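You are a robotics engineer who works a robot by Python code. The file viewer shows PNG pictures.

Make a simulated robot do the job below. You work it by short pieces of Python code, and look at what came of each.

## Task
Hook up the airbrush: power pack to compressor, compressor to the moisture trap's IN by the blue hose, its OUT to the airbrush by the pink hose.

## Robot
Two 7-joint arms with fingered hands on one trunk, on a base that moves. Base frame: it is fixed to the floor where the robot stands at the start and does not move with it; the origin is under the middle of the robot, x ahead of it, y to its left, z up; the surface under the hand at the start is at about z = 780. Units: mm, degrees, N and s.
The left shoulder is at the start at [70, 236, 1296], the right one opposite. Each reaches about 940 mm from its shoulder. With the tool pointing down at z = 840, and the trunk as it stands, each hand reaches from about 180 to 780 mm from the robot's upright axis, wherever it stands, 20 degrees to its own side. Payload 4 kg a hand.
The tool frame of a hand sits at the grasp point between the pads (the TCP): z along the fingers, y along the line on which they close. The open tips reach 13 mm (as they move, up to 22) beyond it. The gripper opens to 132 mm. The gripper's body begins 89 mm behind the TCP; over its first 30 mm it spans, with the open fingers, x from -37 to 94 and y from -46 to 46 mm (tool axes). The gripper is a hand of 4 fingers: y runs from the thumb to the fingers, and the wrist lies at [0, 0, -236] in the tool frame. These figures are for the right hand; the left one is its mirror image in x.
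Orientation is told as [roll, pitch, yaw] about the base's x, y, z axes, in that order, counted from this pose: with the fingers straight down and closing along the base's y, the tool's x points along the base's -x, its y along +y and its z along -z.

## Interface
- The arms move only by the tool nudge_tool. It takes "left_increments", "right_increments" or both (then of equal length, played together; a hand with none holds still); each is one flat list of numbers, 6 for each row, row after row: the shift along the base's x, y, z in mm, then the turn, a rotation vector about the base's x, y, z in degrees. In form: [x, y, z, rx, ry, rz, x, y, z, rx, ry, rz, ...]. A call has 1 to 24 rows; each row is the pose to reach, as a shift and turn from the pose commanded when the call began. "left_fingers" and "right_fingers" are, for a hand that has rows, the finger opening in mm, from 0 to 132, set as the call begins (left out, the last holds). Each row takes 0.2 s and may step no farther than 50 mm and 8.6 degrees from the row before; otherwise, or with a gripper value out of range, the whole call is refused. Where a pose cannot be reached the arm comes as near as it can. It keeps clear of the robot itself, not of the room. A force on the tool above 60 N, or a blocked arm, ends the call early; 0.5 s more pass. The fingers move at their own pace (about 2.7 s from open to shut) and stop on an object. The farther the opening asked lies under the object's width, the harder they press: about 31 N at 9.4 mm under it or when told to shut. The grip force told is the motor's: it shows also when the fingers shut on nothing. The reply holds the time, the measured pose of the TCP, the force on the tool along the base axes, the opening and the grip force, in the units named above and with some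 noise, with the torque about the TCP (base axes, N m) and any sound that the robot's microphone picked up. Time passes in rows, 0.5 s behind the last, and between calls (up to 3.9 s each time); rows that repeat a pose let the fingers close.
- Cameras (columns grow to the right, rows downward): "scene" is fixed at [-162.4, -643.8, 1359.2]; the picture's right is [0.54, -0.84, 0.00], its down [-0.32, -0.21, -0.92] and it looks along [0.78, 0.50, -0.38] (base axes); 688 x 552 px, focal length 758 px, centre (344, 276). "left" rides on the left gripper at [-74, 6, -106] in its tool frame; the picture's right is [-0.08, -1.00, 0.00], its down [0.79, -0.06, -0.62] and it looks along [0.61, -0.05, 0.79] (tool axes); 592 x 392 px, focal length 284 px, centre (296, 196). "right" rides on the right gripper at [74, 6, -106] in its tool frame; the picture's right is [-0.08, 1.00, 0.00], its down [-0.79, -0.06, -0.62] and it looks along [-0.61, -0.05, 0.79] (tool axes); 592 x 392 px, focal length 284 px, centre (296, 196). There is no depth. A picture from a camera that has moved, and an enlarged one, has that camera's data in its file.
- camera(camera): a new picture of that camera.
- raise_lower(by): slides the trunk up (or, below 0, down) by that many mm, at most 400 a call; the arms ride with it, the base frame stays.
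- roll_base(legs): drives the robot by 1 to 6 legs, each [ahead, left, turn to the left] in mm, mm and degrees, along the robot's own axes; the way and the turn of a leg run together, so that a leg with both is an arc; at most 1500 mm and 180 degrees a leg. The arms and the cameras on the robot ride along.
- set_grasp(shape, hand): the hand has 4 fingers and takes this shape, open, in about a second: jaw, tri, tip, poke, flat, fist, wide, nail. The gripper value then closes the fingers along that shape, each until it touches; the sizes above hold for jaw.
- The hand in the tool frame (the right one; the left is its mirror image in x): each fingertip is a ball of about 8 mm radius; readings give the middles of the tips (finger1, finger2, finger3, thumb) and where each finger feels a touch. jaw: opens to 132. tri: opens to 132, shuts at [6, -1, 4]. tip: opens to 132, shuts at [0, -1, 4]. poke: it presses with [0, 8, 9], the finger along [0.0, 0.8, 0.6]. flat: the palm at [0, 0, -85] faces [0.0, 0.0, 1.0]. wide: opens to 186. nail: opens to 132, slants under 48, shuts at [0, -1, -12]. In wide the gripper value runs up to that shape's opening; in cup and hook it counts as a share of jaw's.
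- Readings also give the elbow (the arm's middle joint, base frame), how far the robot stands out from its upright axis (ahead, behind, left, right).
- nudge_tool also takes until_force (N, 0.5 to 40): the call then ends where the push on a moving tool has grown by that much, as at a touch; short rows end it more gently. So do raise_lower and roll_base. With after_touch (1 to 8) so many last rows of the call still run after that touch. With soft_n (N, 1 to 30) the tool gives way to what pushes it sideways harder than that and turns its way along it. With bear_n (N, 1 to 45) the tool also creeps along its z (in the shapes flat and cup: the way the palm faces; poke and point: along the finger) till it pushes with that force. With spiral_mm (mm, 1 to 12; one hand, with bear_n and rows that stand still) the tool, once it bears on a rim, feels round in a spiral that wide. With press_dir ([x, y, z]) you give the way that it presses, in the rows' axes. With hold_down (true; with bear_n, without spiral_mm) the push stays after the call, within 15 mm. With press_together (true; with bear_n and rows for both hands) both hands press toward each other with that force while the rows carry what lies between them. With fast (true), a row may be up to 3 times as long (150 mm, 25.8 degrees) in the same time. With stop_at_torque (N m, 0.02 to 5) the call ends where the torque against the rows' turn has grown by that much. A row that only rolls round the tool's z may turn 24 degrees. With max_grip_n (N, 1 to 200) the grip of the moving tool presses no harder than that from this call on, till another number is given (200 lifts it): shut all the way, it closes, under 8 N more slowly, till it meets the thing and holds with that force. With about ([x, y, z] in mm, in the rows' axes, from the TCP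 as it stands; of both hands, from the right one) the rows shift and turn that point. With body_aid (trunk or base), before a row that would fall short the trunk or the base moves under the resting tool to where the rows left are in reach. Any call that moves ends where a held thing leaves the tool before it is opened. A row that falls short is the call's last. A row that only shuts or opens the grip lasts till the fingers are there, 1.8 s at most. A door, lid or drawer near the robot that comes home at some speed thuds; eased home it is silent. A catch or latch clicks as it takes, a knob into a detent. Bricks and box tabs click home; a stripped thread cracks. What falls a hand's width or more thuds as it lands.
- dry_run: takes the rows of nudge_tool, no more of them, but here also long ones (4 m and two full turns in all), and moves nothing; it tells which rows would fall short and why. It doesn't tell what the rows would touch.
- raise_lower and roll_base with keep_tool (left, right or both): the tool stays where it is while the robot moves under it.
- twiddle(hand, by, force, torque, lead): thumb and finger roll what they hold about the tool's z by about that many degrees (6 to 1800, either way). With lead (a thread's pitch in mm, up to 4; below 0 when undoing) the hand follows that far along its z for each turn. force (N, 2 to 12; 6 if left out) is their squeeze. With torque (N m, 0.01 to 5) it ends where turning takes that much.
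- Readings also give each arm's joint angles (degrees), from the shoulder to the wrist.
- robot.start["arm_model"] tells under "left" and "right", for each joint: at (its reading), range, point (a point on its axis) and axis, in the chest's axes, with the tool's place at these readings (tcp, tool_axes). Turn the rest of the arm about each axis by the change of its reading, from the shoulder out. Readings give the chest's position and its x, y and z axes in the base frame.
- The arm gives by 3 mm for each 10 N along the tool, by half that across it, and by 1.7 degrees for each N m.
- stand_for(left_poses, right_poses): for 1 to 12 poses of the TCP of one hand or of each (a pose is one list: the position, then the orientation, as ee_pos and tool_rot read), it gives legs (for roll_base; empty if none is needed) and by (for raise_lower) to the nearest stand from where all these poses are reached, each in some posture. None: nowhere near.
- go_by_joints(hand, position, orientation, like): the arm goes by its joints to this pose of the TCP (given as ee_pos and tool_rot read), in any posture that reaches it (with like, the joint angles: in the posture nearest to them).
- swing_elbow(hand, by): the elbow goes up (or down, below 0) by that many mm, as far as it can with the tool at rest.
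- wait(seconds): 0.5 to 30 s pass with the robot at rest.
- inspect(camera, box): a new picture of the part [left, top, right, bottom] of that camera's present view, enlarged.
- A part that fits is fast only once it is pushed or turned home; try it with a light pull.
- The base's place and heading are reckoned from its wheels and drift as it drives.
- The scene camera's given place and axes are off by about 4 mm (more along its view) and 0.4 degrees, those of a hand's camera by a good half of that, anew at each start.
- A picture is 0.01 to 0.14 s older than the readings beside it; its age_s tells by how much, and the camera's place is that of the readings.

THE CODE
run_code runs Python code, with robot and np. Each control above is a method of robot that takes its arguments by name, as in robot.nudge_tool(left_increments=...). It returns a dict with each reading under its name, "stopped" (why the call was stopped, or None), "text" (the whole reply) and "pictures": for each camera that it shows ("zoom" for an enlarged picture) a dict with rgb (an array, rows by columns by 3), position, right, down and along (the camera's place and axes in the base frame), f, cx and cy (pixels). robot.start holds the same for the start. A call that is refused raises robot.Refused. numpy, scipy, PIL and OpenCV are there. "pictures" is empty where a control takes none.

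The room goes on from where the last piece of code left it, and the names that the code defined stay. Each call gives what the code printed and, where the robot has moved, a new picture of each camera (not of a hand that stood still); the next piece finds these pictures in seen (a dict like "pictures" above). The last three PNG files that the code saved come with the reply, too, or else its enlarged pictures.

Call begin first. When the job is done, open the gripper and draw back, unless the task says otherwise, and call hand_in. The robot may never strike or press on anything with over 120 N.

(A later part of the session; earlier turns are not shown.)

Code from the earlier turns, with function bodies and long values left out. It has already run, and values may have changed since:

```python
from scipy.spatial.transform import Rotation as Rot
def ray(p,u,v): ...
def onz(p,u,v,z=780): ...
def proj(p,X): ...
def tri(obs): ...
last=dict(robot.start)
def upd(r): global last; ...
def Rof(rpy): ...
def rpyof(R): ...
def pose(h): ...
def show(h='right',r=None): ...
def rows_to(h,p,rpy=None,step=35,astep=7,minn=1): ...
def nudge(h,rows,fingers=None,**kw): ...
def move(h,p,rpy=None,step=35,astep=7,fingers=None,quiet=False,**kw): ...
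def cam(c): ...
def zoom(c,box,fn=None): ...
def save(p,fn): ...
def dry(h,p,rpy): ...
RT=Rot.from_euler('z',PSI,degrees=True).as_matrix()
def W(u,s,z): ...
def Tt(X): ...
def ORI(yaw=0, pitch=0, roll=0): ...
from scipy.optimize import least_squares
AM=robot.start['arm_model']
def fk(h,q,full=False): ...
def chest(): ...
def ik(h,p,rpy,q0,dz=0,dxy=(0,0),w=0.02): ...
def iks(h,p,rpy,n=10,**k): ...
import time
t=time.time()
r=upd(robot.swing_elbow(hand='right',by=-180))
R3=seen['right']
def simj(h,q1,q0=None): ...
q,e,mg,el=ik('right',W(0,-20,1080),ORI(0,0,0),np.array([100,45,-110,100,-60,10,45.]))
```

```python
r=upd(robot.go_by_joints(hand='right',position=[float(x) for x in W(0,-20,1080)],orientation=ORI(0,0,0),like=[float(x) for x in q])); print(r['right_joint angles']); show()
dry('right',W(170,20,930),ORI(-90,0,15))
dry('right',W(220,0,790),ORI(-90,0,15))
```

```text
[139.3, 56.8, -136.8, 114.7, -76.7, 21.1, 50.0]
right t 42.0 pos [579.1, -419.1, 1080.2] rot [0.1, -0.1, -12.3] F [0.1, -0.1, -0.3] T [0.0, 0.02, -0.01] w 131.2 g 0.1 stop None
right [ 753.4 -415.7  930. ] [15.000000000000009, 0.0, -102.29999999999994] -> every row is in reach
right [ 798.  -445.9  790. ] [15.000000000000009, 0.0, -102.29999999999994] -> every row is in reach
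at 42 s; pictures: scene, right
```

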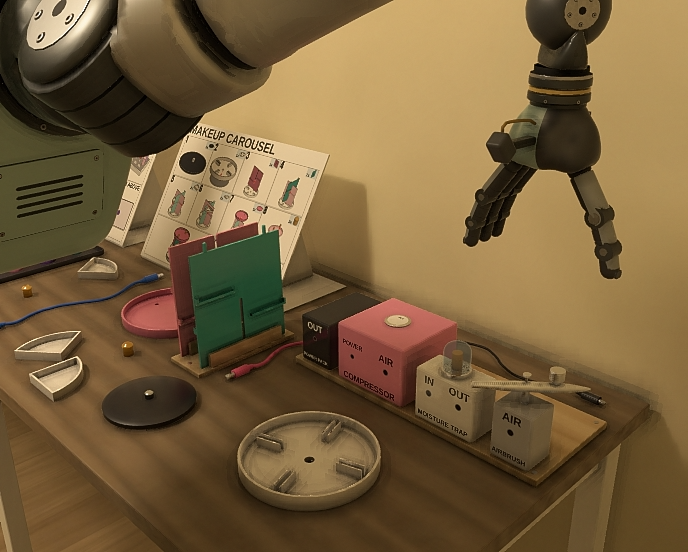

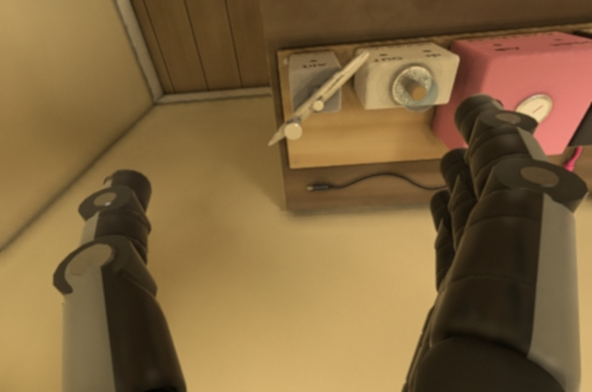

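```python
R4=seen['right']
def showT(h='right'):
    p,R=pose(h); print('  T pos',Tt(p),'q',last[h+'_joint angles'],'tips',last[h+'_fingertips'])
move('right',W(120,10,1020),ORI(-90,0,15),fingers=34)
move('right',W(190,20,890),ORI(-90,0,15)); showT()
R5=cam('right')
zoom('right',[200,60,400,260],'a.png')
```

```text
right t 45.1 pos [702.4, -415.7, 1020.4] rot [15.0, 0.0, -102.2] F [0.4, 0.7, -0.1] T [0.0, 0.02, -0.01] w 34.3 g 0.1 stop None
right t 46.7 pos [771.2, -419.6, 890.6] rot [15.0, 0.0, -102.1] F [0.1, -0.8, -0.7] T [0.04, 0.01, 0.0] w 34.3 g 0.0 stop None
  T pos [188.3  20.  890.6] q [98.5, 41.0, -124.3, 82.4, -51.0, -0.3, 133.0] tips [[23.2, 24.7, 5.5], [0.1, 24.4, 5.5], [-22.6, 25.2, 4.9], [0.1, -26.6, 3.7]]
at 47 s; pictures: scene, right, a.png
```

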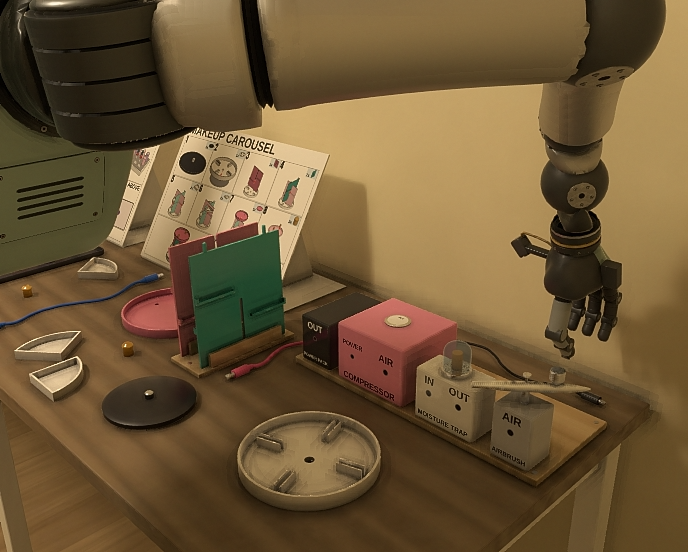

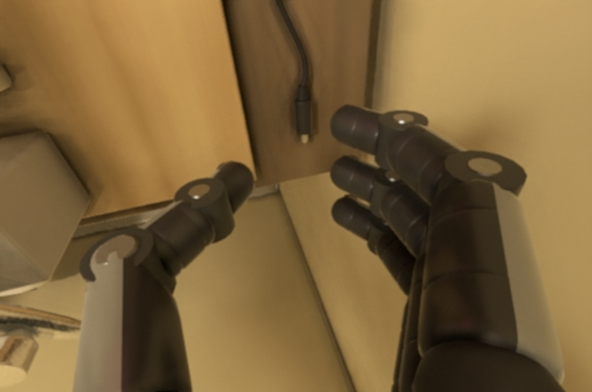

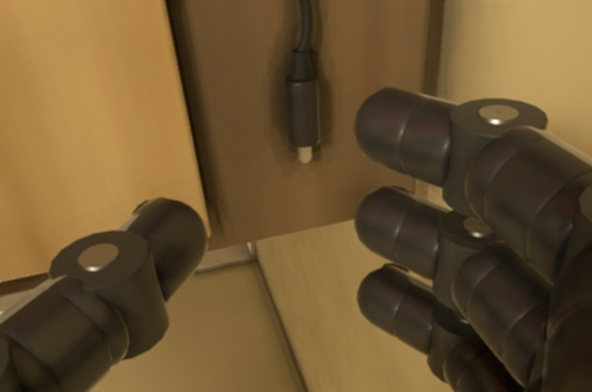

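```python
Z=zoom('right',[245,70,365,150],'a.png')
for n,uv in dict(tip=(305,143),bodyfront=(304.5,134),bodyrear=(304,101),relief=(303.5,87),wall=(373,100),wall_b=(381,0),edge=(365,100),board=(254,179),board2=(222,0)).items():
    print(n,Tt(onz(R5,*uv,z=786)),Tt(onz(R5,*uv,z=780)))
print(tri([(R5,305,143),(R3,294,166),(R4,306,188)]))
```

```text
tip [221.5 -17.9 786. ] [223.1 -21.1 780. ]
bodyfront [221.5  -9.7 786. ] [223.1 -12.7 780. ]
bodyrear [222.8  17.3 786. ] [224.4  15.1 780. ]
relief [223.1  27.7 786. ] [224.7  25.8 780. ]
wall [280.7   8.5 786. ] [284.   6. 780.]
wall_b [280.   75.7 786. ] [283.2  75.1 780. ]
edge [273.6   9.6 786. ] [276.7   7.2 780. ]
board [174.1 -42.5 786. ] [174.3 -46.4 780. ]
board2 [176.7  85.  786. ] [177.   84.7 780. ]
(array([ 796.6, -464.7,  786.9]), [array([1.8, 1.1]), array([-0.4, -0.6]), array([ 0.8, -0.4])])
at 47 s; pictures: a.png
```

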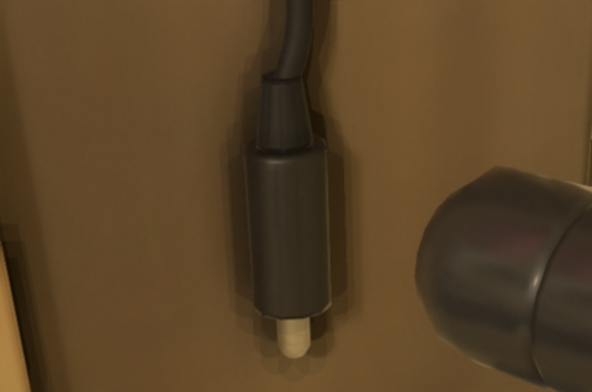

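```python
def moveT(h,usz,o=None,**k):
    r=move(h,W(*usz),None if o is None else ORI(*o),quiet=True,**k)
    p,R=pose(h)
    print(h,'t',r['time'],'T',Tt(p),'rot',r[h+'_tool_rot'],'F(T)',RT.T@np.array(r[h+'_ft_force']),'w',r[h+'_gripper_width'],'g',r[h+'_grip_force'],'stop',r['stopped'])
    return r
moveT('right',(215,5,850),(-90,0,8),fingers=26,step=20)
moveT('right',(222,4,815),(-90,0,6),step=10,until_force=5); showT()
R6=cam('right')
def toolpt(h,X):
    p,R=pose(h); return R.T@(np.array(X)-p)
```

```text
right t 47.9 T [217.2   5.5 848.4] rot [7.8, 0.1, -102.6] F(T) [-0.   0.1  0. ] w 25.8 g 0.0 stop None
right t 49.8 T [222.    6.2 815. ] rot [6.3, -0.3, -102.1] F(T) [ 0.7  0.1 -0.1] w 26.0 g 0.1 stop None
  T pos [222.    6.2 815. ] q [86.5, 25.8, -126.5, 50.0, -51.7, 17.1, 123.2] tips [[23.3, 22.0, 5.0], [0.3, 20.7, 5.3], [-23.4, 20.8, 4.7], [-0.3, -22.5, 3.2]]
at 50 s; pictures: scene, right
```

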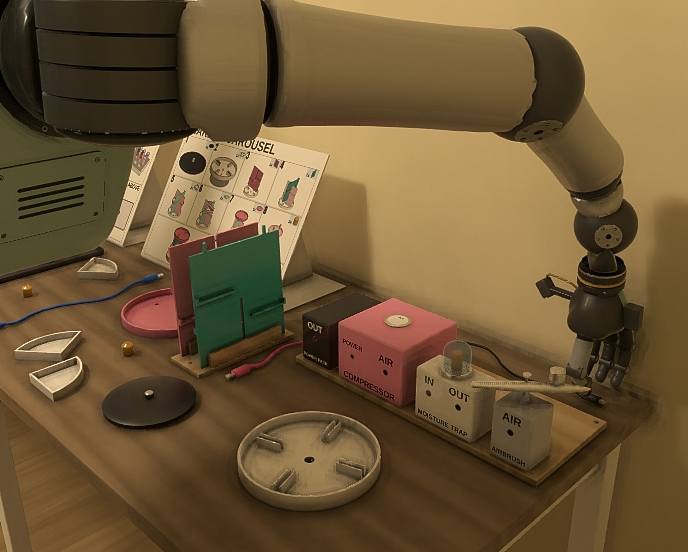

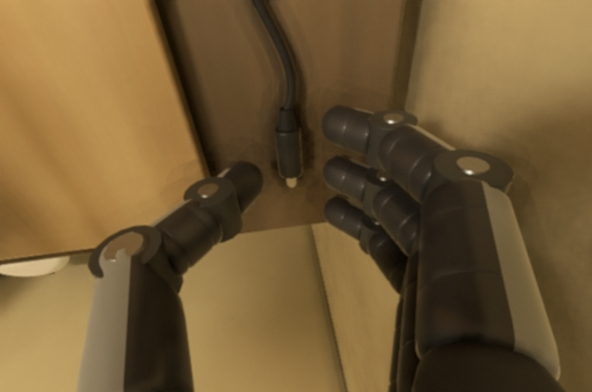

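```python
for n,uv in dict(tip=(292,187),front=(291,175),rear=(288.5,134),relief=(288,111)).items(): print(n,Tt(onz(R6,*uv,z=786.5)))
print(Tt(tri([(R5,305,143),(R6,292,187),(R3,294,166),(R4,306,188)])[0]))
moveT('right',(222,4,785),(-90,0,6),step=3,until_force=3)
print(last['text'])
```

```text
tip [220.2 -19.5 786.5]
front [220.3 -10.9 786.5]
rear [221.2  14.7 786.5]
relief [222.   27.  786.5]
[221.3 -18.3 788.6]
  OFF TARGET [-0.8  1.9 11.8] []
right t 52.1 T [220.9   5.7 796.8] rot [5.7, 0.0, -102.2] F(T) [-0.2  0.6  0. ] w 25.8 g 0.0 stop stopped in row 9 (right hand): the force on the tool changed by as much as was asked; the commanded pose now lies on the row's line, as far along as the tool got
time: 52.1
left_ee_pos: [623.0, 427.6, 1060.7]
left_tool_rot: [-10.1, 0.1, 7.8]
left_ft_force: [0.6, 0.1, 0.3]
left_ft_torque: [-0.03, 0.02, -0.04]
left_gripper_width: 132.1
left_grip_force: 0.0
left_shape: jaw
left_fingertips: [[-23.3, 74.0, 4.9], [0.2, 74.1, 5.6], [22.5, 74.1, 5.0], [-0.5, -75.1, 4.3]]
left_joint angles: [51.2, 106.2, -44.6, 122.8, -83.9, 20.1, -137.4]
left_elbow: [341.7, 584.3, 1359.0]
right_ee_pos: [800.0, -440.5, 796.8]
right_tool_rot: [5.7, 0.0, -102.2]
right_ft_force: [-0.1, 0.6, 0.0]
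right_ft_torque: [0.01, 0.01, 0.03]
right_gripper_width: 25.8
right_grip_force: 0.0
right_shape: jaw
right_fingertips: [[23.3, 22.0, 5.0], [0.3, 20.7, 5.3], [-23.4, 20.8, 4.7], [-0.3, -22.5, 3.2]]
right_joint angles: [83.9, 24.3, -126.6, 46.1, -50.7, 18.5, 122.1]
right_elbow: [511.3, -404.6, 1242.0]
right joints allow a turn about the tool's z of: [320.0, -310.0]
trunk travel left (down, up): [-774.0, 166.0]
robot x, y, heading: [199.6, 25.7, -12.0]
stands out: [741.0, 288.0, 650.0, 433.0]
chest position: [204.4, 27.8, 1294.2]
chest axes: [[0.9777, -0.2098, -0.0031], [0.2098, 0.9777, -0.001], [0.0032, 0.0003, 1.0]]
stopped in row 9 (right hand): the force on the tool changed by as much as was asked; the commanded pose now lies on the row's line, as far along as the tool got
at 52 s; pictures: scene, right
```

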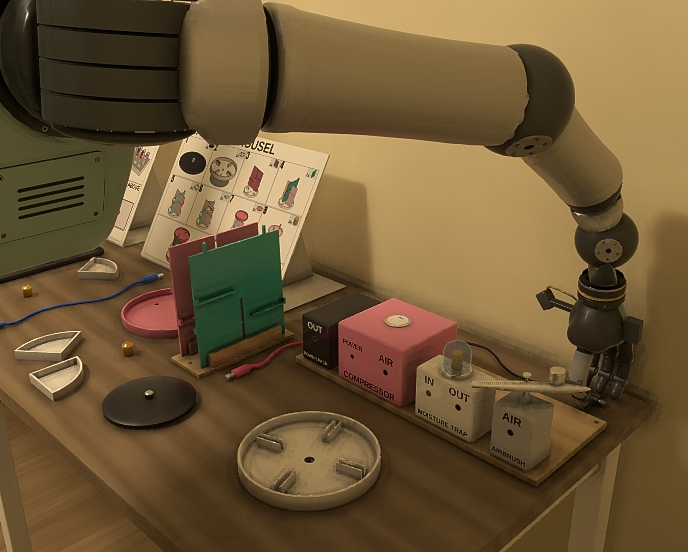

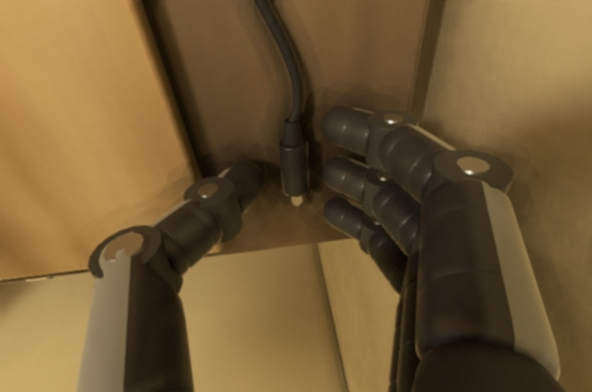

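```python
r=nudge('right',[[0,0,-1,0,0,0]]*4,fingers=0,max_grip_n=15); show(); showT()
print([l for l in r['text'].split('\n') if 'touch' in l or 'feel' in l])
save(cam('right'),'a.png')
r=nudge('right',[[0,0,4*(i+1),0,0,0] for i in range(5)]); show(); showT()
```

```text
right t 53.3 pos [801.3, -442.8, 796.0] rot [5.8, 0.0, -102.2] F [0.0, 0.2, 2.3] T [0.0, 0.01, -0.01] w 7.1 g 4.7 stop None
  T pos [222.6   3.7 796. ] q [83.7, 24.0, -126.7, 45.3, -50.6, 18.8, 121.9] tips [[23.5, 7.0, 6.0], [-0.1, 11.7, 5.1], [-22.4, 8.3, 5.3], [-0.5, -15.9, 2.6]]
['right_touch: [[22.1, -0.4, 8.1], [-1.0, 4.5, 7.6], -, [0.1, -15.1, 11.9]]']
right t 54.8 pos [799.8, -443.1, 814.6] rot [5.8, 0.0, -102.2] F [0.2, -0.5, -0.4] T [0.03, 0.01, 0.0] w 5.4 g 9.9 stop None
  T pos [221.2   3.1 814.6] q [85.9, 25.7, -125.7, 48.5, -52.4, 17.8, 121.9] tips [[22.6, 4.7, 4.2], [0.1, 9.6, 5.8], [-23.0, 4.1, 4.1], [0.3, -12.4, 2.4]]
at 55 s; pictures: scene, right, a.png
```

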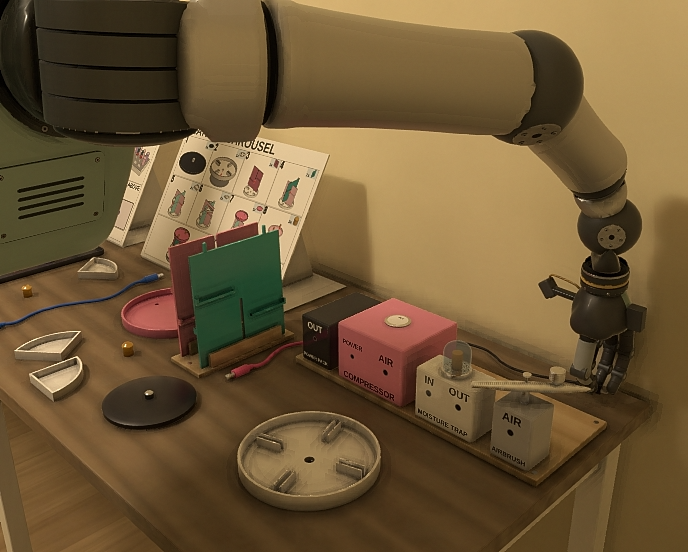

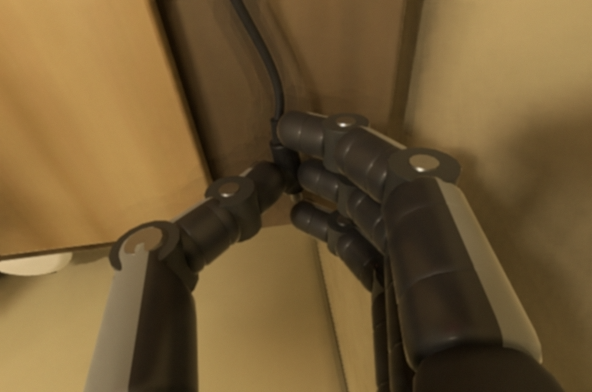

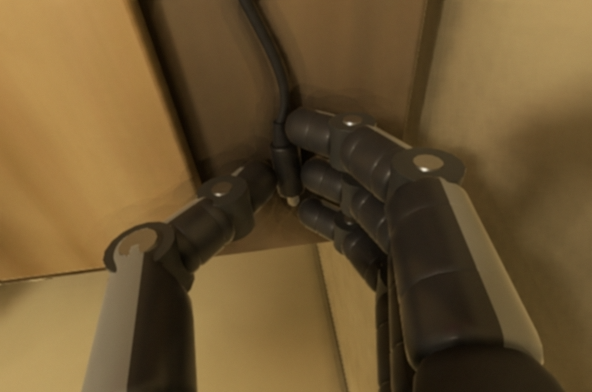

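```python
r=upd(robot.wait(seconds=0.5)); print([l for l in r['text'].split('\n') if l.startswith('right')])
zoom('right',[220,110,370,230],'a.png'); zoom('scene',[540,330,660,426],'b.png')
```

```text
['right_ee_pos: [799.8, -443.1, 814.7]', 'right_tool_rot: [5.8, 0.0, -102.2]', 'right_ft_force: [0.3, -0.4, 0.2]', 'right_mean force: [0.13, -0.21, -0.15]', 'right_ft_torque: [0.02, 0.03, -0.01]', 'right_gripper_width: 5.4', 'right_grip_force: 10.6', 'right_shape: jaw', 'right_fingertips: [[22.6, 4.7, 4.2], [0.1, 9.6, 5.8], [-23.0, 4.1, 4.1], [0.3, -12.4, 2.4]]', 'right_touch: [[21.5, 0.0, 8.3], [-1.9, 5.1, 6.9], [-18.5, 1.8, 11.6], [0.6, -6.3, 5.6]]', 'right_joint angles: [85.9, 25.7, -125.7, 48.5, -52.4, 17.8, 121.9]', 'right_elbow: [506.5, -412.0, 1253.1]']
at 55 s; pictures: scene, a.png, b.png
```

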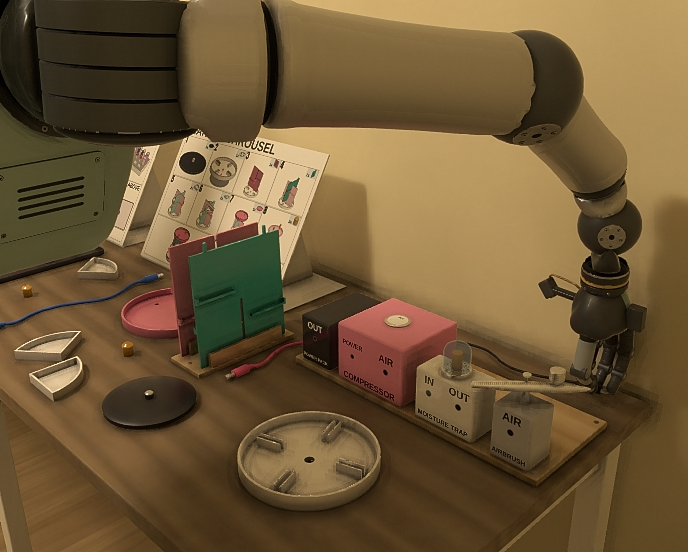

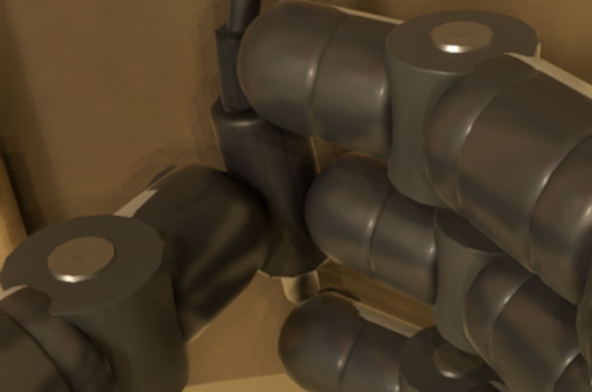

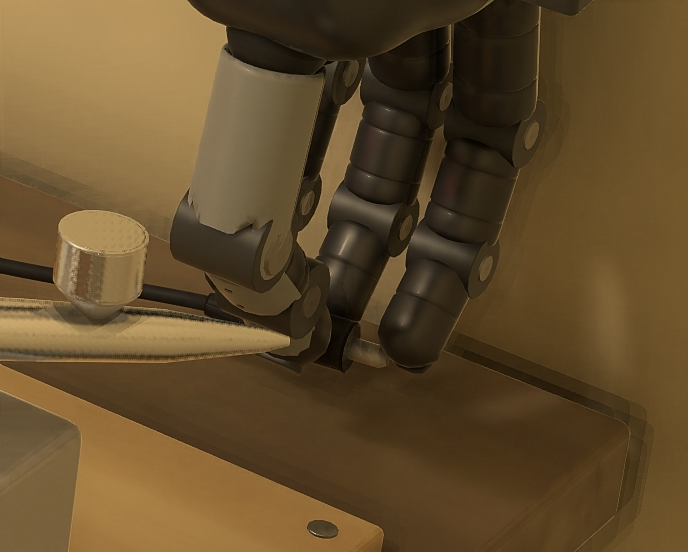

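```python
moveT('right',(212,20,880),(-90,0,10),step=12)
moveT('right',(200,80,980),(-90,-10,20),step=15); showT()
print(last.get('right_touch'))
zoom('scene',[380,150,660,430],'a.png')
```

```text
right t 57.0 T [210.5  19.9 880.3] rot [9.9, 0.1, -102.5] F(T) [-0.5 -0.1 -0.2] w 4.3 g 9.9 stop None
  OFF TARGET [ -0.1 -41.6 -68.7] []
right t 58.3 T [208.8  39.4 911.3] rot [13.5, -3.0, -103.4] F(T) [0.5 0.1 0.3] w 0.0 g 5.8 stop stopped in row 4 (right hand): the held thing left the tool; the commanded pose is now the measured one
  T pos [208.8  39.4 911.3] q [97.1, 35.6, -118.1, 76.5, -59.9, -0.4, 133.4] tips [[22.7, 3.2, 4.9], [-0.6, 5.8, 6.4], [-22.4, 3.5, 4.8], [-0.1, -8.7, 4.1]]
None
at 59 s; pictures: scene, right, a.png
```

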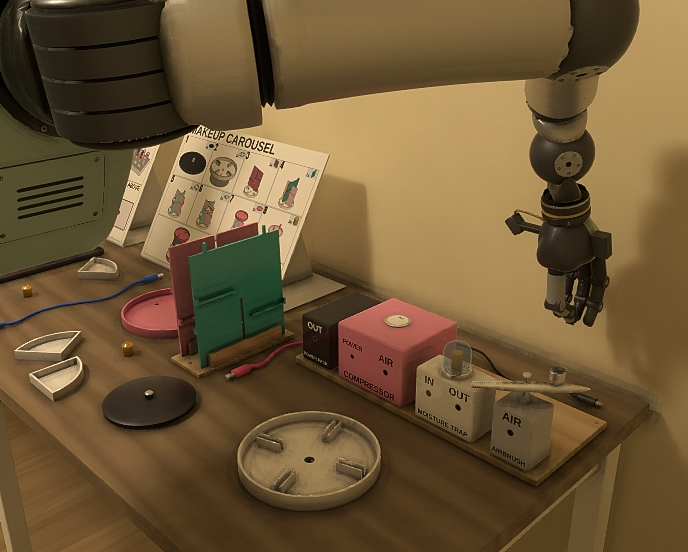

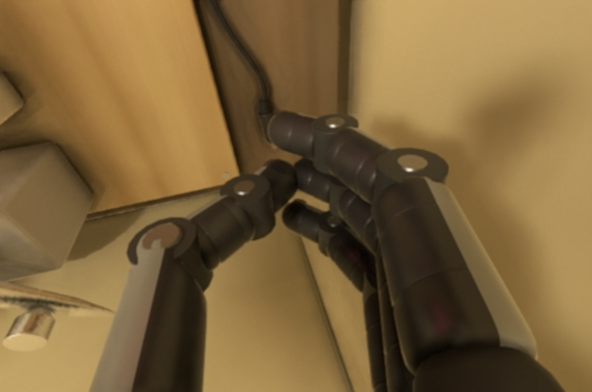

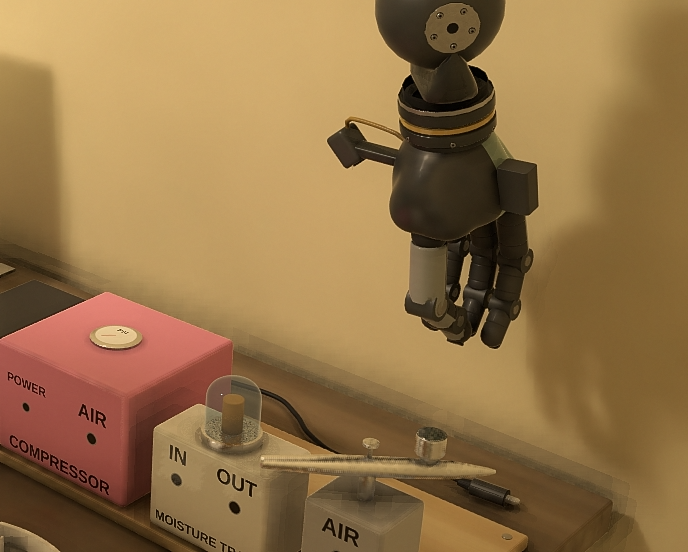

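```python
moveT('right',(215,10,850),(-90,0,6),fingers=28,step=15)
nudge('right',[[0]*6]*2)
R7=cam('right')
def tz(p,uv,z): return Tt(onz(p,*uv,z=z))
```

```text
right t 60.3 T [212.7  10.3 849.9] rot [6.0, 0.3, -102.4] F(T) [ 0.1  0.1 -0.3] w 27.5 g 0.0 stop None
at 61 s; pictures: scene, right
```

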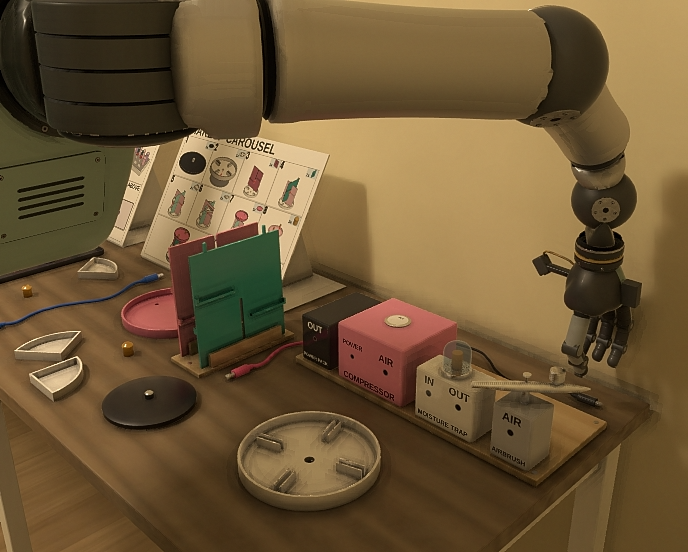

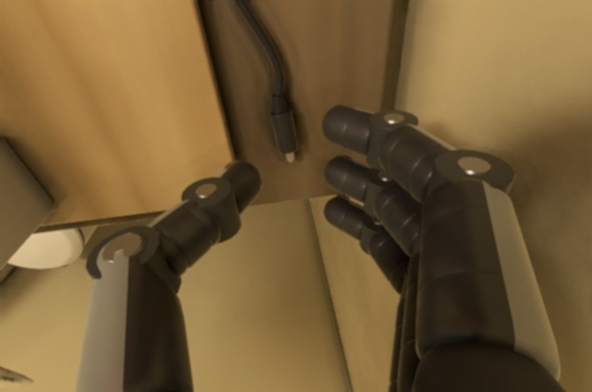

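```python
for n,uv in dict(tip=(291,162),front=(288,151),rear=(281,113),relief=(278,95)).items(): print(n,tz(R7,uv,788.5))
print('brush block',tz(R7,(53,203),794),'board',tz(R7,(234,163),794),tz(R7,(197,0),794),tz(R7,(130,216),794))
a=tz(R7,(288,151),788.5);b=tz(R7,(281,113),788.5); d=a-b; print((a+b)/2,np.degrees(np.arctan2(d[1],d[0])))
```

```text
tip [213.4 -16.9 788.5]
front [212.1  -8.1 788.5]
rear [210.4  18.4 788.5]
relief [209.8  29.4 788.5]
brush block [ 52.9 -22.6 794. ] board [176.2  -9.1 794. ] [177.6  78.5 794. ] [ 95.3 -41.5 794. ]
[211.3   5.1 788.5] -86.21243184032636
at 61 s; pictures: none, as the robot has not moved
```

```python
moveT('right',(212,6,810),(-88,0,5),step=12,fingers=24)
moveT('right',(212,6,790),(-88,0,5),step=3,until_force=3)
r=nudge('right',[[0,0,-1.5,0,0,0]]*5,fingers=0,max_grip_n=8); show(); showT(); print(last.get('right_touch'))
def dT(du,ds,dz,rot=(0,0,0)): return np.r_[RT@np.array([du,ds,dz],float),RT@np.array(rot,float)]
rows=[dT(0,0,8),dT(0,0,18),dT(-5,1,23),dT(-20,4,24,(0,0,-2)),dT(-36,7,24,(0,0,-4)),dT(-52,10,24,(0,0,-6)),dT(-64,12,23,(0,0,-8)),dT(-66,12,17,(0,0,-8))]
r=nudge('right',rows); show(); showT(); print(last.get('right_touch'))
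r=nudge('right',[dT(0,0,-2*(i+1)) for i in range(5)],until_force=2); show(); showT(); print(last.get('right_touch'))
```

```text
right t 62.1 T [213.2   5.5 809.1] rot [4.9, -0.1, -100.0] F(T) [ 0.5 -0.4  1.6] w 23.5 g 0.1 stop None
  OFF TARGET [1.8 1.6 7.3] []
right t 63.9 T [213.4   7.9 797.3] rot [4.8, -0.3, -100.6] F(T) [ 1.4 -0.3 -1.2] w 23.9 g 0.0 stop stopped in row 7 (right hand): the force on the tool changed by as much as was asked; the commanded pose now lies on the row's line, as far along as the tool got
right t 65.4 pos [792.4, -436.6, 796.1] rot [4.9, -0.2, -100.5] F [0.3, -0.5, 1.6] T [0.08, -0.02, -0.03] w 6.2 g 5.5 stop None
  T pos [212.6   7.9 796.1] q [83.1, 25.3, -123.0, 47.4, -53.4, 15.8, 119.0] tips [[23.0, 6.7, 6.0], [0.2, 13.3, 5.3], [-23.2, 8.1, 4.6], [0.3, -16.6, 3.5]]
[[22.0, 0.2, 7.8], None, [-22.2, 2.3, 8.7], [0.9, -9.2, 7.5]]
right t 66.9 pos [790.5, -437.2, 810.0] rot [4.9, -0.1, -100.6] F [-0.5, -0.3, -0.1] T [-0.03, -0.01, 0.02] w 0.0 g 2.8 stop stopped in row 4 (right hand): the held thing left the tool; the commanded pose is now the measured one
  T pos [210.9   6.9 810. ] q [84.7, 26.9, -122.0, 50.1, -54.9, 14.8, 119.0] tips [[23.0, 4.4, 5.0], [0.2, 7.8, 4.2], [-22.8, 3.4, 4.5], [0.0, -9.4, 4.2]]
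None
right t 68.3 pos [790.0, -437.2, 806.5] rot [4.9, -0.2, -100.6] F [0.8, -0.2, 1.0] T [0.0, 0.02, -0.01] w 0.0 g 7.9 stop stopped in row 4 (right hand): the force on the tool changed by as much as was asked; the commanded pose now lies on the row's line, as far along as the tool got
  T pos [210.4   6.8 806.5] q [84.1, 26.4, -122.0, 49.0, -54.7, 15.0, 118.7] tips [[22.9, -0.9, 3.9], [-0.3, 9.1, 5.6], [-22.3, 0.7, 2.7], [-0.4, -5.0, 1.7]]
None
at 68 s; pictures: scene, right
```

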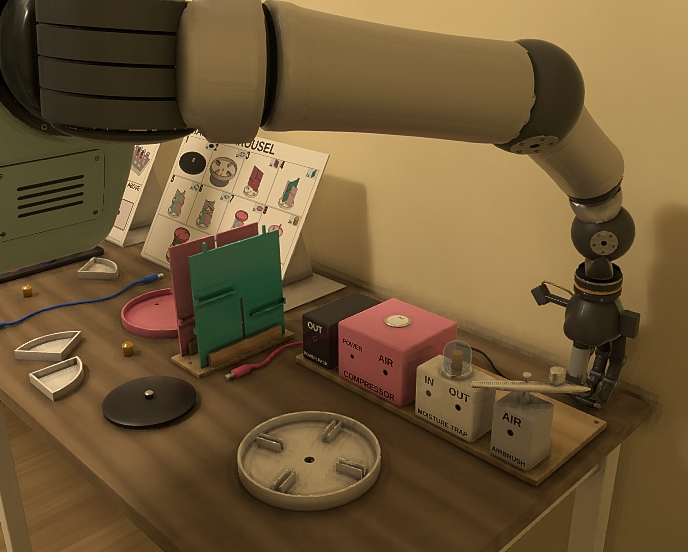

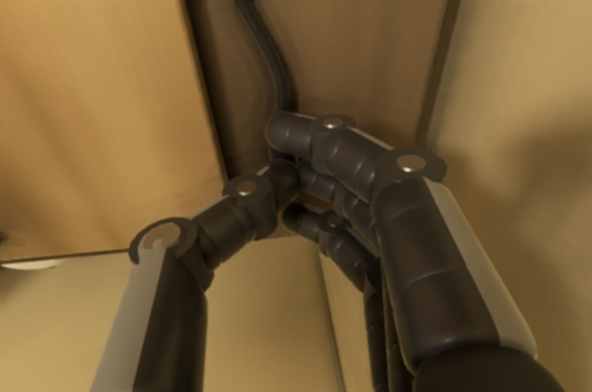

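```python
r=nudge('right',[dT(0,0,4)]*3,fingers=25,max_grip_n=200)
R8=cam('right'); show(); showT()
```

```text
right t 69.3 pos [791.2, -436.3, 811.3] rot [4.9, -0.2, -100.6] F [0.2, 0.9, -0.1] T [0.04, -0.03, 0.02] w 24.9 g 0.0 stop None
  T pos [211.4   7.9 811.3] q [84.5, 26.8, -121.7, 49.8, -55.1, 14.7, 118.8] tips [[22.7, 19.5, 6.2], [-0.4, 20.5, 4.8], [-23.9, 19.9, 5.4], [-0.3, -21.9, 2.7]]
at 69 s; pictures: scene, right
```

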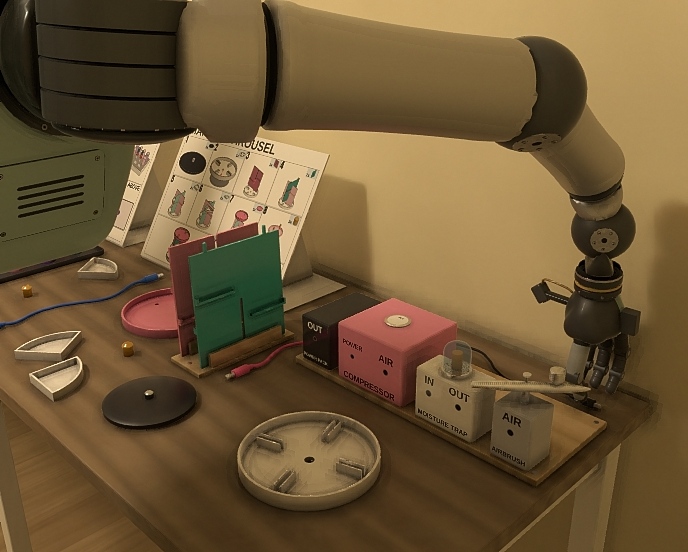

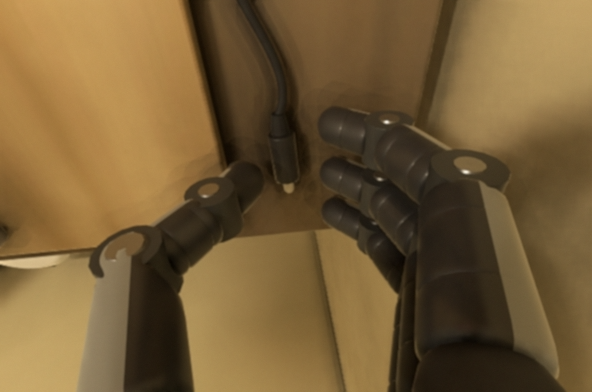

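```python
a=tz(R8,(287,181),788.5);b=tz(R8,(281,140),788.5); d=a-b; print((a+b)/2,np.degrees(np.arctan2(d[1],d[0])))
c0=(a+b)/2
moveT('right',(c0[0]+0.5,c0[1]-3,800),(-87,0,5),step=5,fingers=19)
r=nudge('right',[dT(0,0,-2*(i+1)) for i in range(5)],until_force=3); showT()
r=nudge('right',[dT(0,0,-2)]*5,fingers=5); show(); showT(); print(last.get('right_touch'))
zoom('right',[220,110,370,230],'a.png')
```

```text
[205.4   4.  788.5] -87.08564503006686
right t 71.0 T [205.4  -0.5 798.5] rot [5.1, 0.1, -99.5] F(T) [0.4 0.3 0.7] w 18.7 g 0.0 stop None
  T pos [205.5  -0.8 798.7] q [83.4, 28.3, -121.4, 50.8, -53.7, 13.8, 117.4] tips [[23.1, 18.0, 5.6], [-0.2, 16.9, 5.3], [-23.2, 16.8, 5.2], [-0.3, -17.9, 2.5]]
right t 73.1 pos [782.5, -444.3, 797.4] rot [5.1, 0.1, -99.5] F [-0.1, 0.1, -0.7] T [-0.05, -0.01, -0.01] w 9.5 g 4.6 stop None
  T pos [204.6  -1.8 797.4] q [83.2, 28.3, -121.4, 50.7, -53.6, 13.8, 117.4] tips [[23.4, 12.0, 5.0], [0.1, 13.2, 5.0], [-23.1, 10.7, 4.2], [0.2, -12.7, 1.6]]
[[19.8, 5.8, 9.6], [-0.8, 7.6, 9.2], None, [1.6, -5.3, 6.3]]
at 73 s; pictures: scene, right, a.png
```

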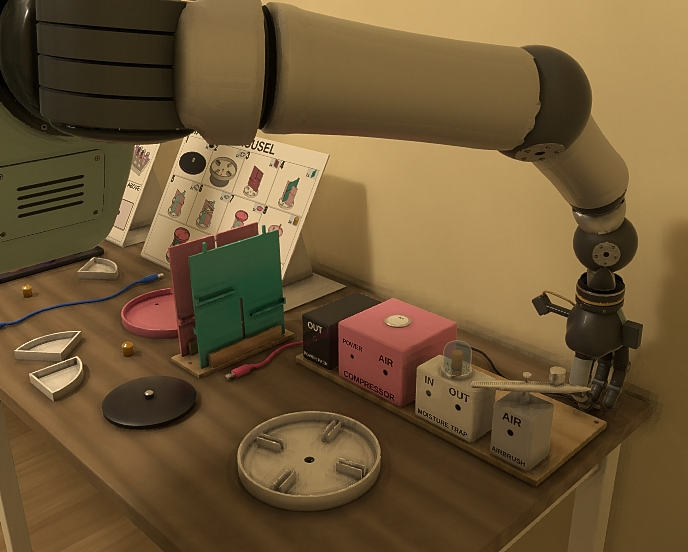

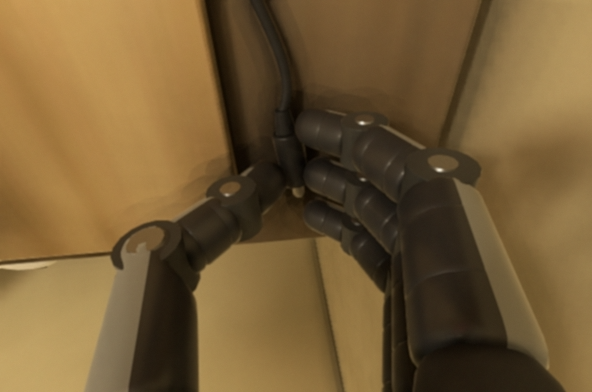

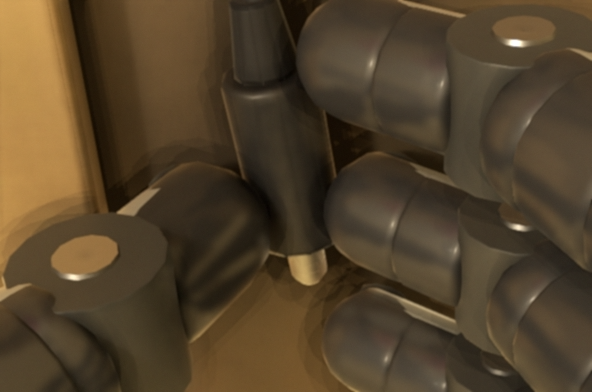

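```python
r=nudge('right',[dT(0,1.5,0)]*3,fingers=17); showT()
for k in range(3):
    r=nudge('right',[dT(0,0,-1.5)]*3); print(Tt(pose('right')[0]),r.get('right_mean force'),r['right_fingertips'],r.get('right_touch'))
    if r['right_mean force'][2]>5: break
r=nudge('right',[dT(0,0,0)]*5,fingers=5); show(); showT(); print(last.get('right_touch'))
zoom('right',[220,110,370,230],'a.png')
```

```text
T pos [204.3   0.  797.5] q [83.2, 28.3, -121.3, 50.9, -53.6, 13.6, 117.6] tips [[22.9, 15.0, 5.1], [0.4, 16.4, 4.9], [-23.6, 13.0, 3.7], [-0.5, -15.3, 1.5]]
[204.9   2.3 796.5] [1.99, -1.4, 1.86] [[22.6, 16.5, 5.5], [0.4, 16.4, 4.9], [-22.4, 15.9, 4.4], [-0.3, -16.4, 2.7]] [None, None, None, [0.4, -26.1, 3.7]]
[205.5   1.  796.2] [3.14, -1.55, 3.59] [[22.6, 16.5, 5.5], [0.4, 16.4, 4.9], [-22.4, 15.9, 4.4], [-0.5, -17.3, 2.4]] [None, None, None, [0.0, -26.9, 4.1]]
[205.7   1.  796.1] [3.54, -1.06, 7.21] [[22.6, 16.5, 5.5], [0.4, 16.4, 4.9], [-22.4, 15.9, 4.4], [-0.5, -17.3, 2.4]] [None, None, None, [-0.1, -25.1, 6.1]]
right t 78.3 pos [782.7, -441.3, 795.2] rot [5.1, 0.1, -99.5] F [0.1, 0.5, 4.8] T [0.02, -0.03, -0.05] w 10.5 g 17.8 stop None
  T pos [204.1   1.2 795.2] q [82.8, 27.9, -121.2, 50.3, -53.4, 13.7, 117.5] tips [[22.9, 11.0, 5.8], [0.0, 15.2, 5.4], [-22.6, 4.5, 1.3], [-0.3, -8.6, 1.8]]
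[[19.7, 6.8, 6.4], [-1.6, 9.3, 6.7], None, [1.0, -3.0, 2.9]]
at 78 s; pictures: scene, right, a.png
```

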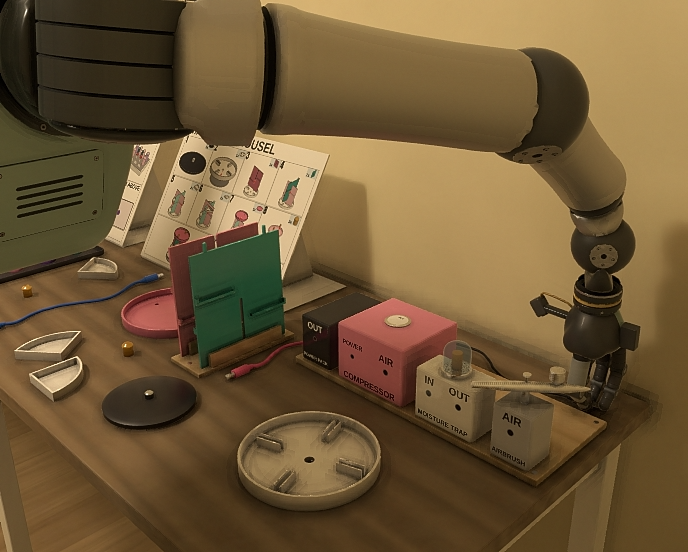

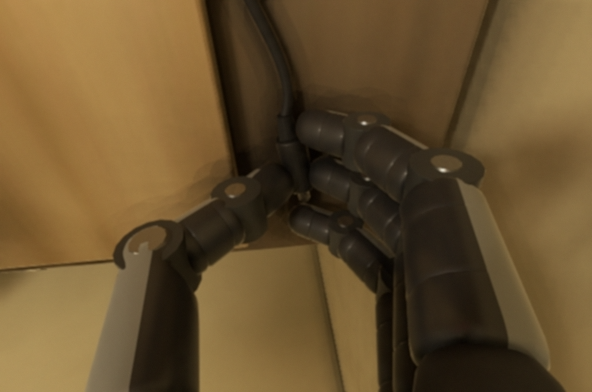

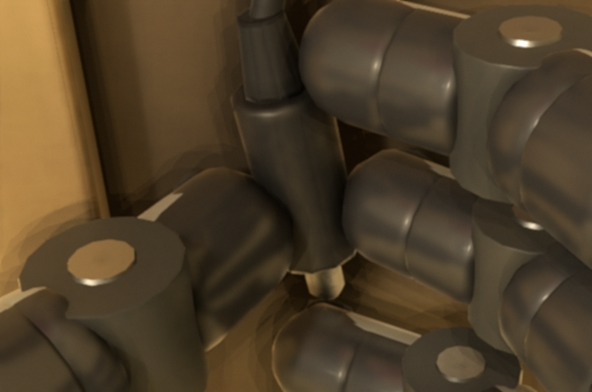

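```python
rows=[dT(1,0,10),dT(0,0,22),dT(-18,3,24,(0,0,-3)),dT(-40,7,24,(0,0,-7)),dT(-56,11,22,(0,0,-10)),dT(-58,12,16,(0,0,-11))]
r=nudge('right',rows); show(); showT(); print(last.get('right_touch'))
if not r['stopped']:
    r=nudge('right',[dT(0,0,-2*(i+1)) for i in range(4)],until_force=2); show(); showT(); print(last.get('right_touch'))
```

```text
right t 79.6 pos [768.9, -435.9, 814.3] rot [5.0, -0.3, -101.8] F [0.2, 0.6, 0.4] T [-0.03, 0.03, 0.03] w 4.9 g 0.1 stop stopped in row 5 (right hand): the held thing left the tool; the commanded pose is now the measured one
  T pos [189.5   3.5 814.3] q [85.0, 32.6, -117.6, 59.1, -57.0, 8.5, 120.9] tips [[23.7, 9.6, 4.7], [0.0, 10.5, 5.5], [-22.5, 10.4, 5.4], [0.2, -10.8, 2.9]]
None
at 80 s; pictures: scene, right
```

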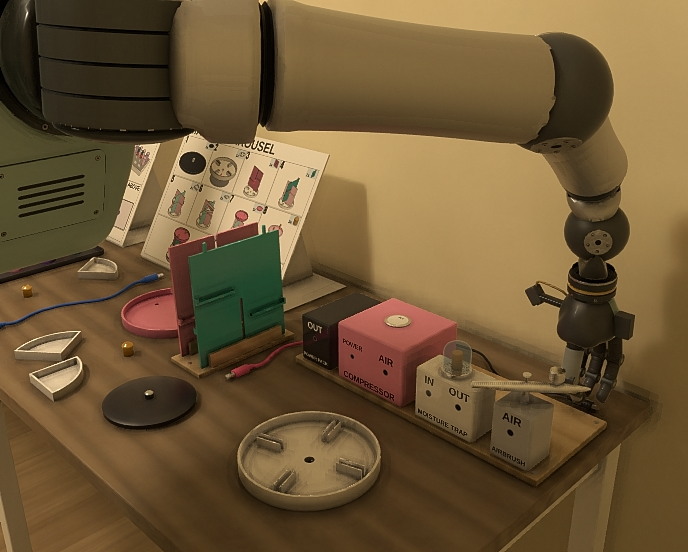

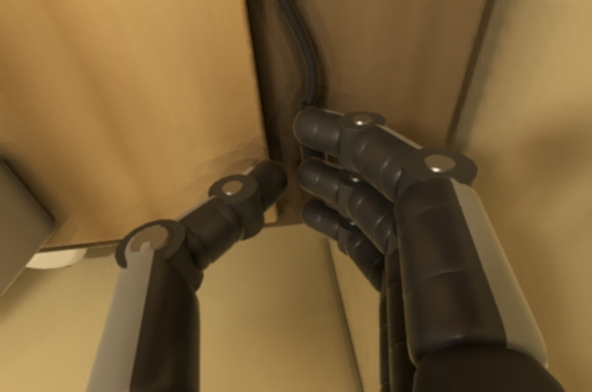

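```python
moveT('right',(200,-10,850),(-90,0,5),fingers=28,step=15)
nudge('right',[[0]*6]*2)
R9=cam('right')
```

```text
right t 80.7 T [198.1  -9.3 849.2] rot [5.0, 0.5, -102.4] F(T) [-0.   0.2 -0.2] w 28.3 g 0.0 stop None
at 81 s; pictures: scene, right
```

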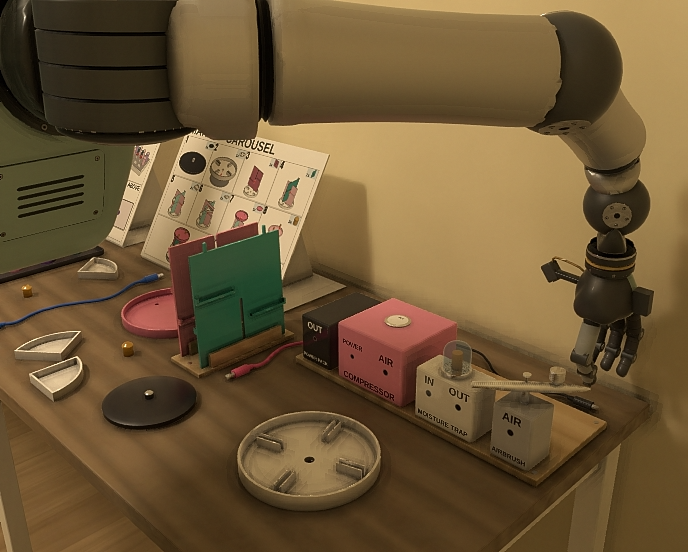

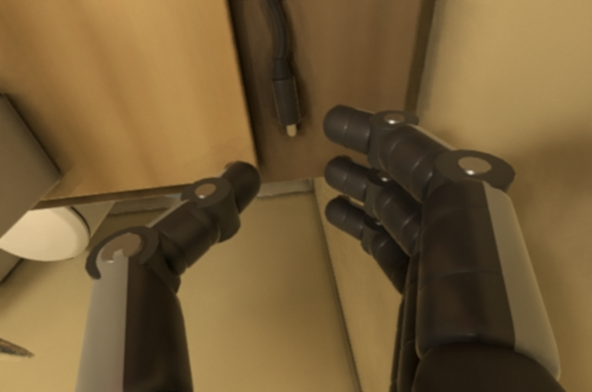

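```python
for n,uv in dict(tip=(293,136),front=(291,124),rear=(284,80),relief=(281,60)).items(): print(n,tz(R9,uv,788.5))
print('table edge',tz(R9,(262,183),782),tz(R9,(325,176),782),'board corner',tz(R9,(258,168),794),tz(R9,(228,0),794),'wall',tz(R9,(434,0),782),tz(R9,(416,105),782))
```

```text
tip [201.8 -16.8 788.5]
front [201.2  -8.6 788.5]
rear [199.6  18.  788.5]
relief [199.   28.5 788.5]
table edge [176.1 -54.6 782. ] [223.  -54.7 782. ] board corner [176.6 -34.3 794. ] [177.2  57.5 794. ] wall [282.4  48.4 782. ] [283.   -7.7 782. ]
at 81 s; pictures: none, as the robot has not moved
```

```python
moveT('right',(201,13,812),(-88,0,3),step=12,fingers=19)
moveT('right',(201,13,799),(-88,0,3),step=3,until_force=3)
r=nudge('right',[dT(0,0,0)]*5,fingers=5,max_grip_n=10); showT(); print(last['right_grip_force'],last.get('right_touch'))
r=nudge('right',[dT(3,-5,0),dT(6,-12,-1),dT(8,-22,-1.5),dT(8,-32,-1.5)]); show(); showT(); print(last.get('right_touch'))
```

```text
right t 82.7 T [201.1  11.2 812.6] rot [3.2, -0.4, -100.4] F(T) [-0.6 -0.  -0.2] w 18.4 g 0.0 stop None
right t 84.4 T [201.6  13.3 801.8] rot [2.9, -0.1, -100.3] F(T) [1.8 0.5 1. ] w 17.8 g 0.0 stop stopped in row 5 (right hand): the force on the tool changed by as much as was asked; the commanded pose now lies on the row's line, as far along as the tool got
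  T pos [201.  12. 803.] q [84.0, 26.1, -121.3, 49.5, -56.9, 15.4, 118.4] tips [[23.0, 10.5, 5.6], [0.7, 10.1, 6.1], [-22.9, 9.4, 5.3], [0.0, -13.5, 3.8]]
0.0 [None, None, None, [-0.3, -8.3, 10.9]]
right t 88.8 pos [783.4, -462.7, 801.2] rot [2.9, 0.0, -100.3] F [0.0, 0.3, 1.4] T [0.03, 0.0, -0.01] w 4.6 g 0.2 stop None
  T pos [209.4 -19.5 801.2] q [82.7, 25.3, -123.0, 41.8, -56.3, 19.9, 113.6] tips [[23.0, 10.5, 5.6], [-0.5, 11.1, 6.1], [-22.9, 9.4, 5.3], [-0.4, -11.9, 3.6]]
[None, [-0.3, 5.3, 10.7], None, [0.6, -6.3, 9.7]]
at 89 s; pictures: scene, right
```

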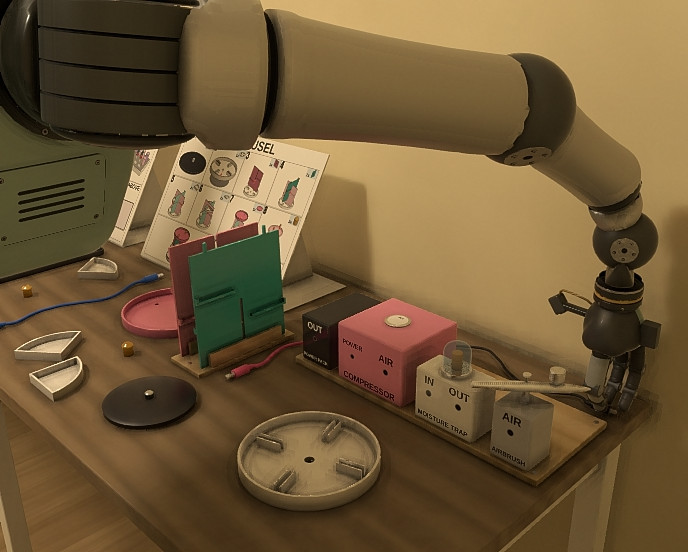

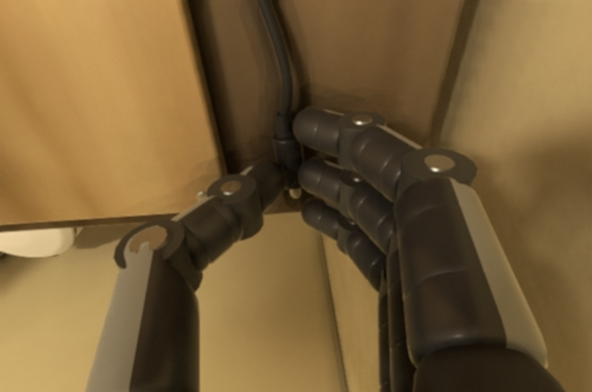

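```python
P=seen['right']
for n,uv in dict(tip=(296,198),front=(294,186),rear=(287,143),relief=(283,114)).items(): print(n,tz(P,uv,788.5))
c0=tz(P,(287,143),788.5)
r=nudge('right',[dT(0,0,2)]*3,fingers=19)
moveT('right',(c0[0]+0.5,c0[1]+2,803),(-88,0,4),step=6)
moveT('right',(c0[0]+0.5,c0[1]+2,797.5),(-88,0,4),step=3)
r=nudge('right',[dT(0,0,0)]*5,fingers=6,max_grip_n=10); showT(); print(last['right_grip_force'],last.get('right_touch'))
save(cam('right'),'a.png')
```

```text
tip [210.2 -39.4 788.5]
front [209.5 -31.4 788.5]
rear [207.5  -6.6 788.5]
relief [206.6   7.4 788.5]
right t 90.6 T [206.2  -5.7 804.4] rot [3.9, 0.1, -100.4] F(T) [-0.2  0.5 -0.2] w 18.3 g 0.0 stop None
right t 91.6 T [208.4  -3.8 798.6] rot [4.2, -0.2, -100.3] F(T) [-0.2 -0.1  0. ] w 18.3 g 0.1 stop None
  T pos [208.6  -3.5 799.1] q [82.8, 26.7, -120.7, 46.8, -55.8, 15.4, 115.9] tips [[22.8, 8.3, 5.5], [-0.6, 11.7, 5.2], [-23.3, 9.7, 4.9], [-0.5, -11.9, 3.8]]
5.2 [None, [1.1, 7.2, 9.1], [-21.5, 3.5, 7.5], [-1.6, -4.5, 6.9]]
at 93 s; pictures: scene, right, a.png
```

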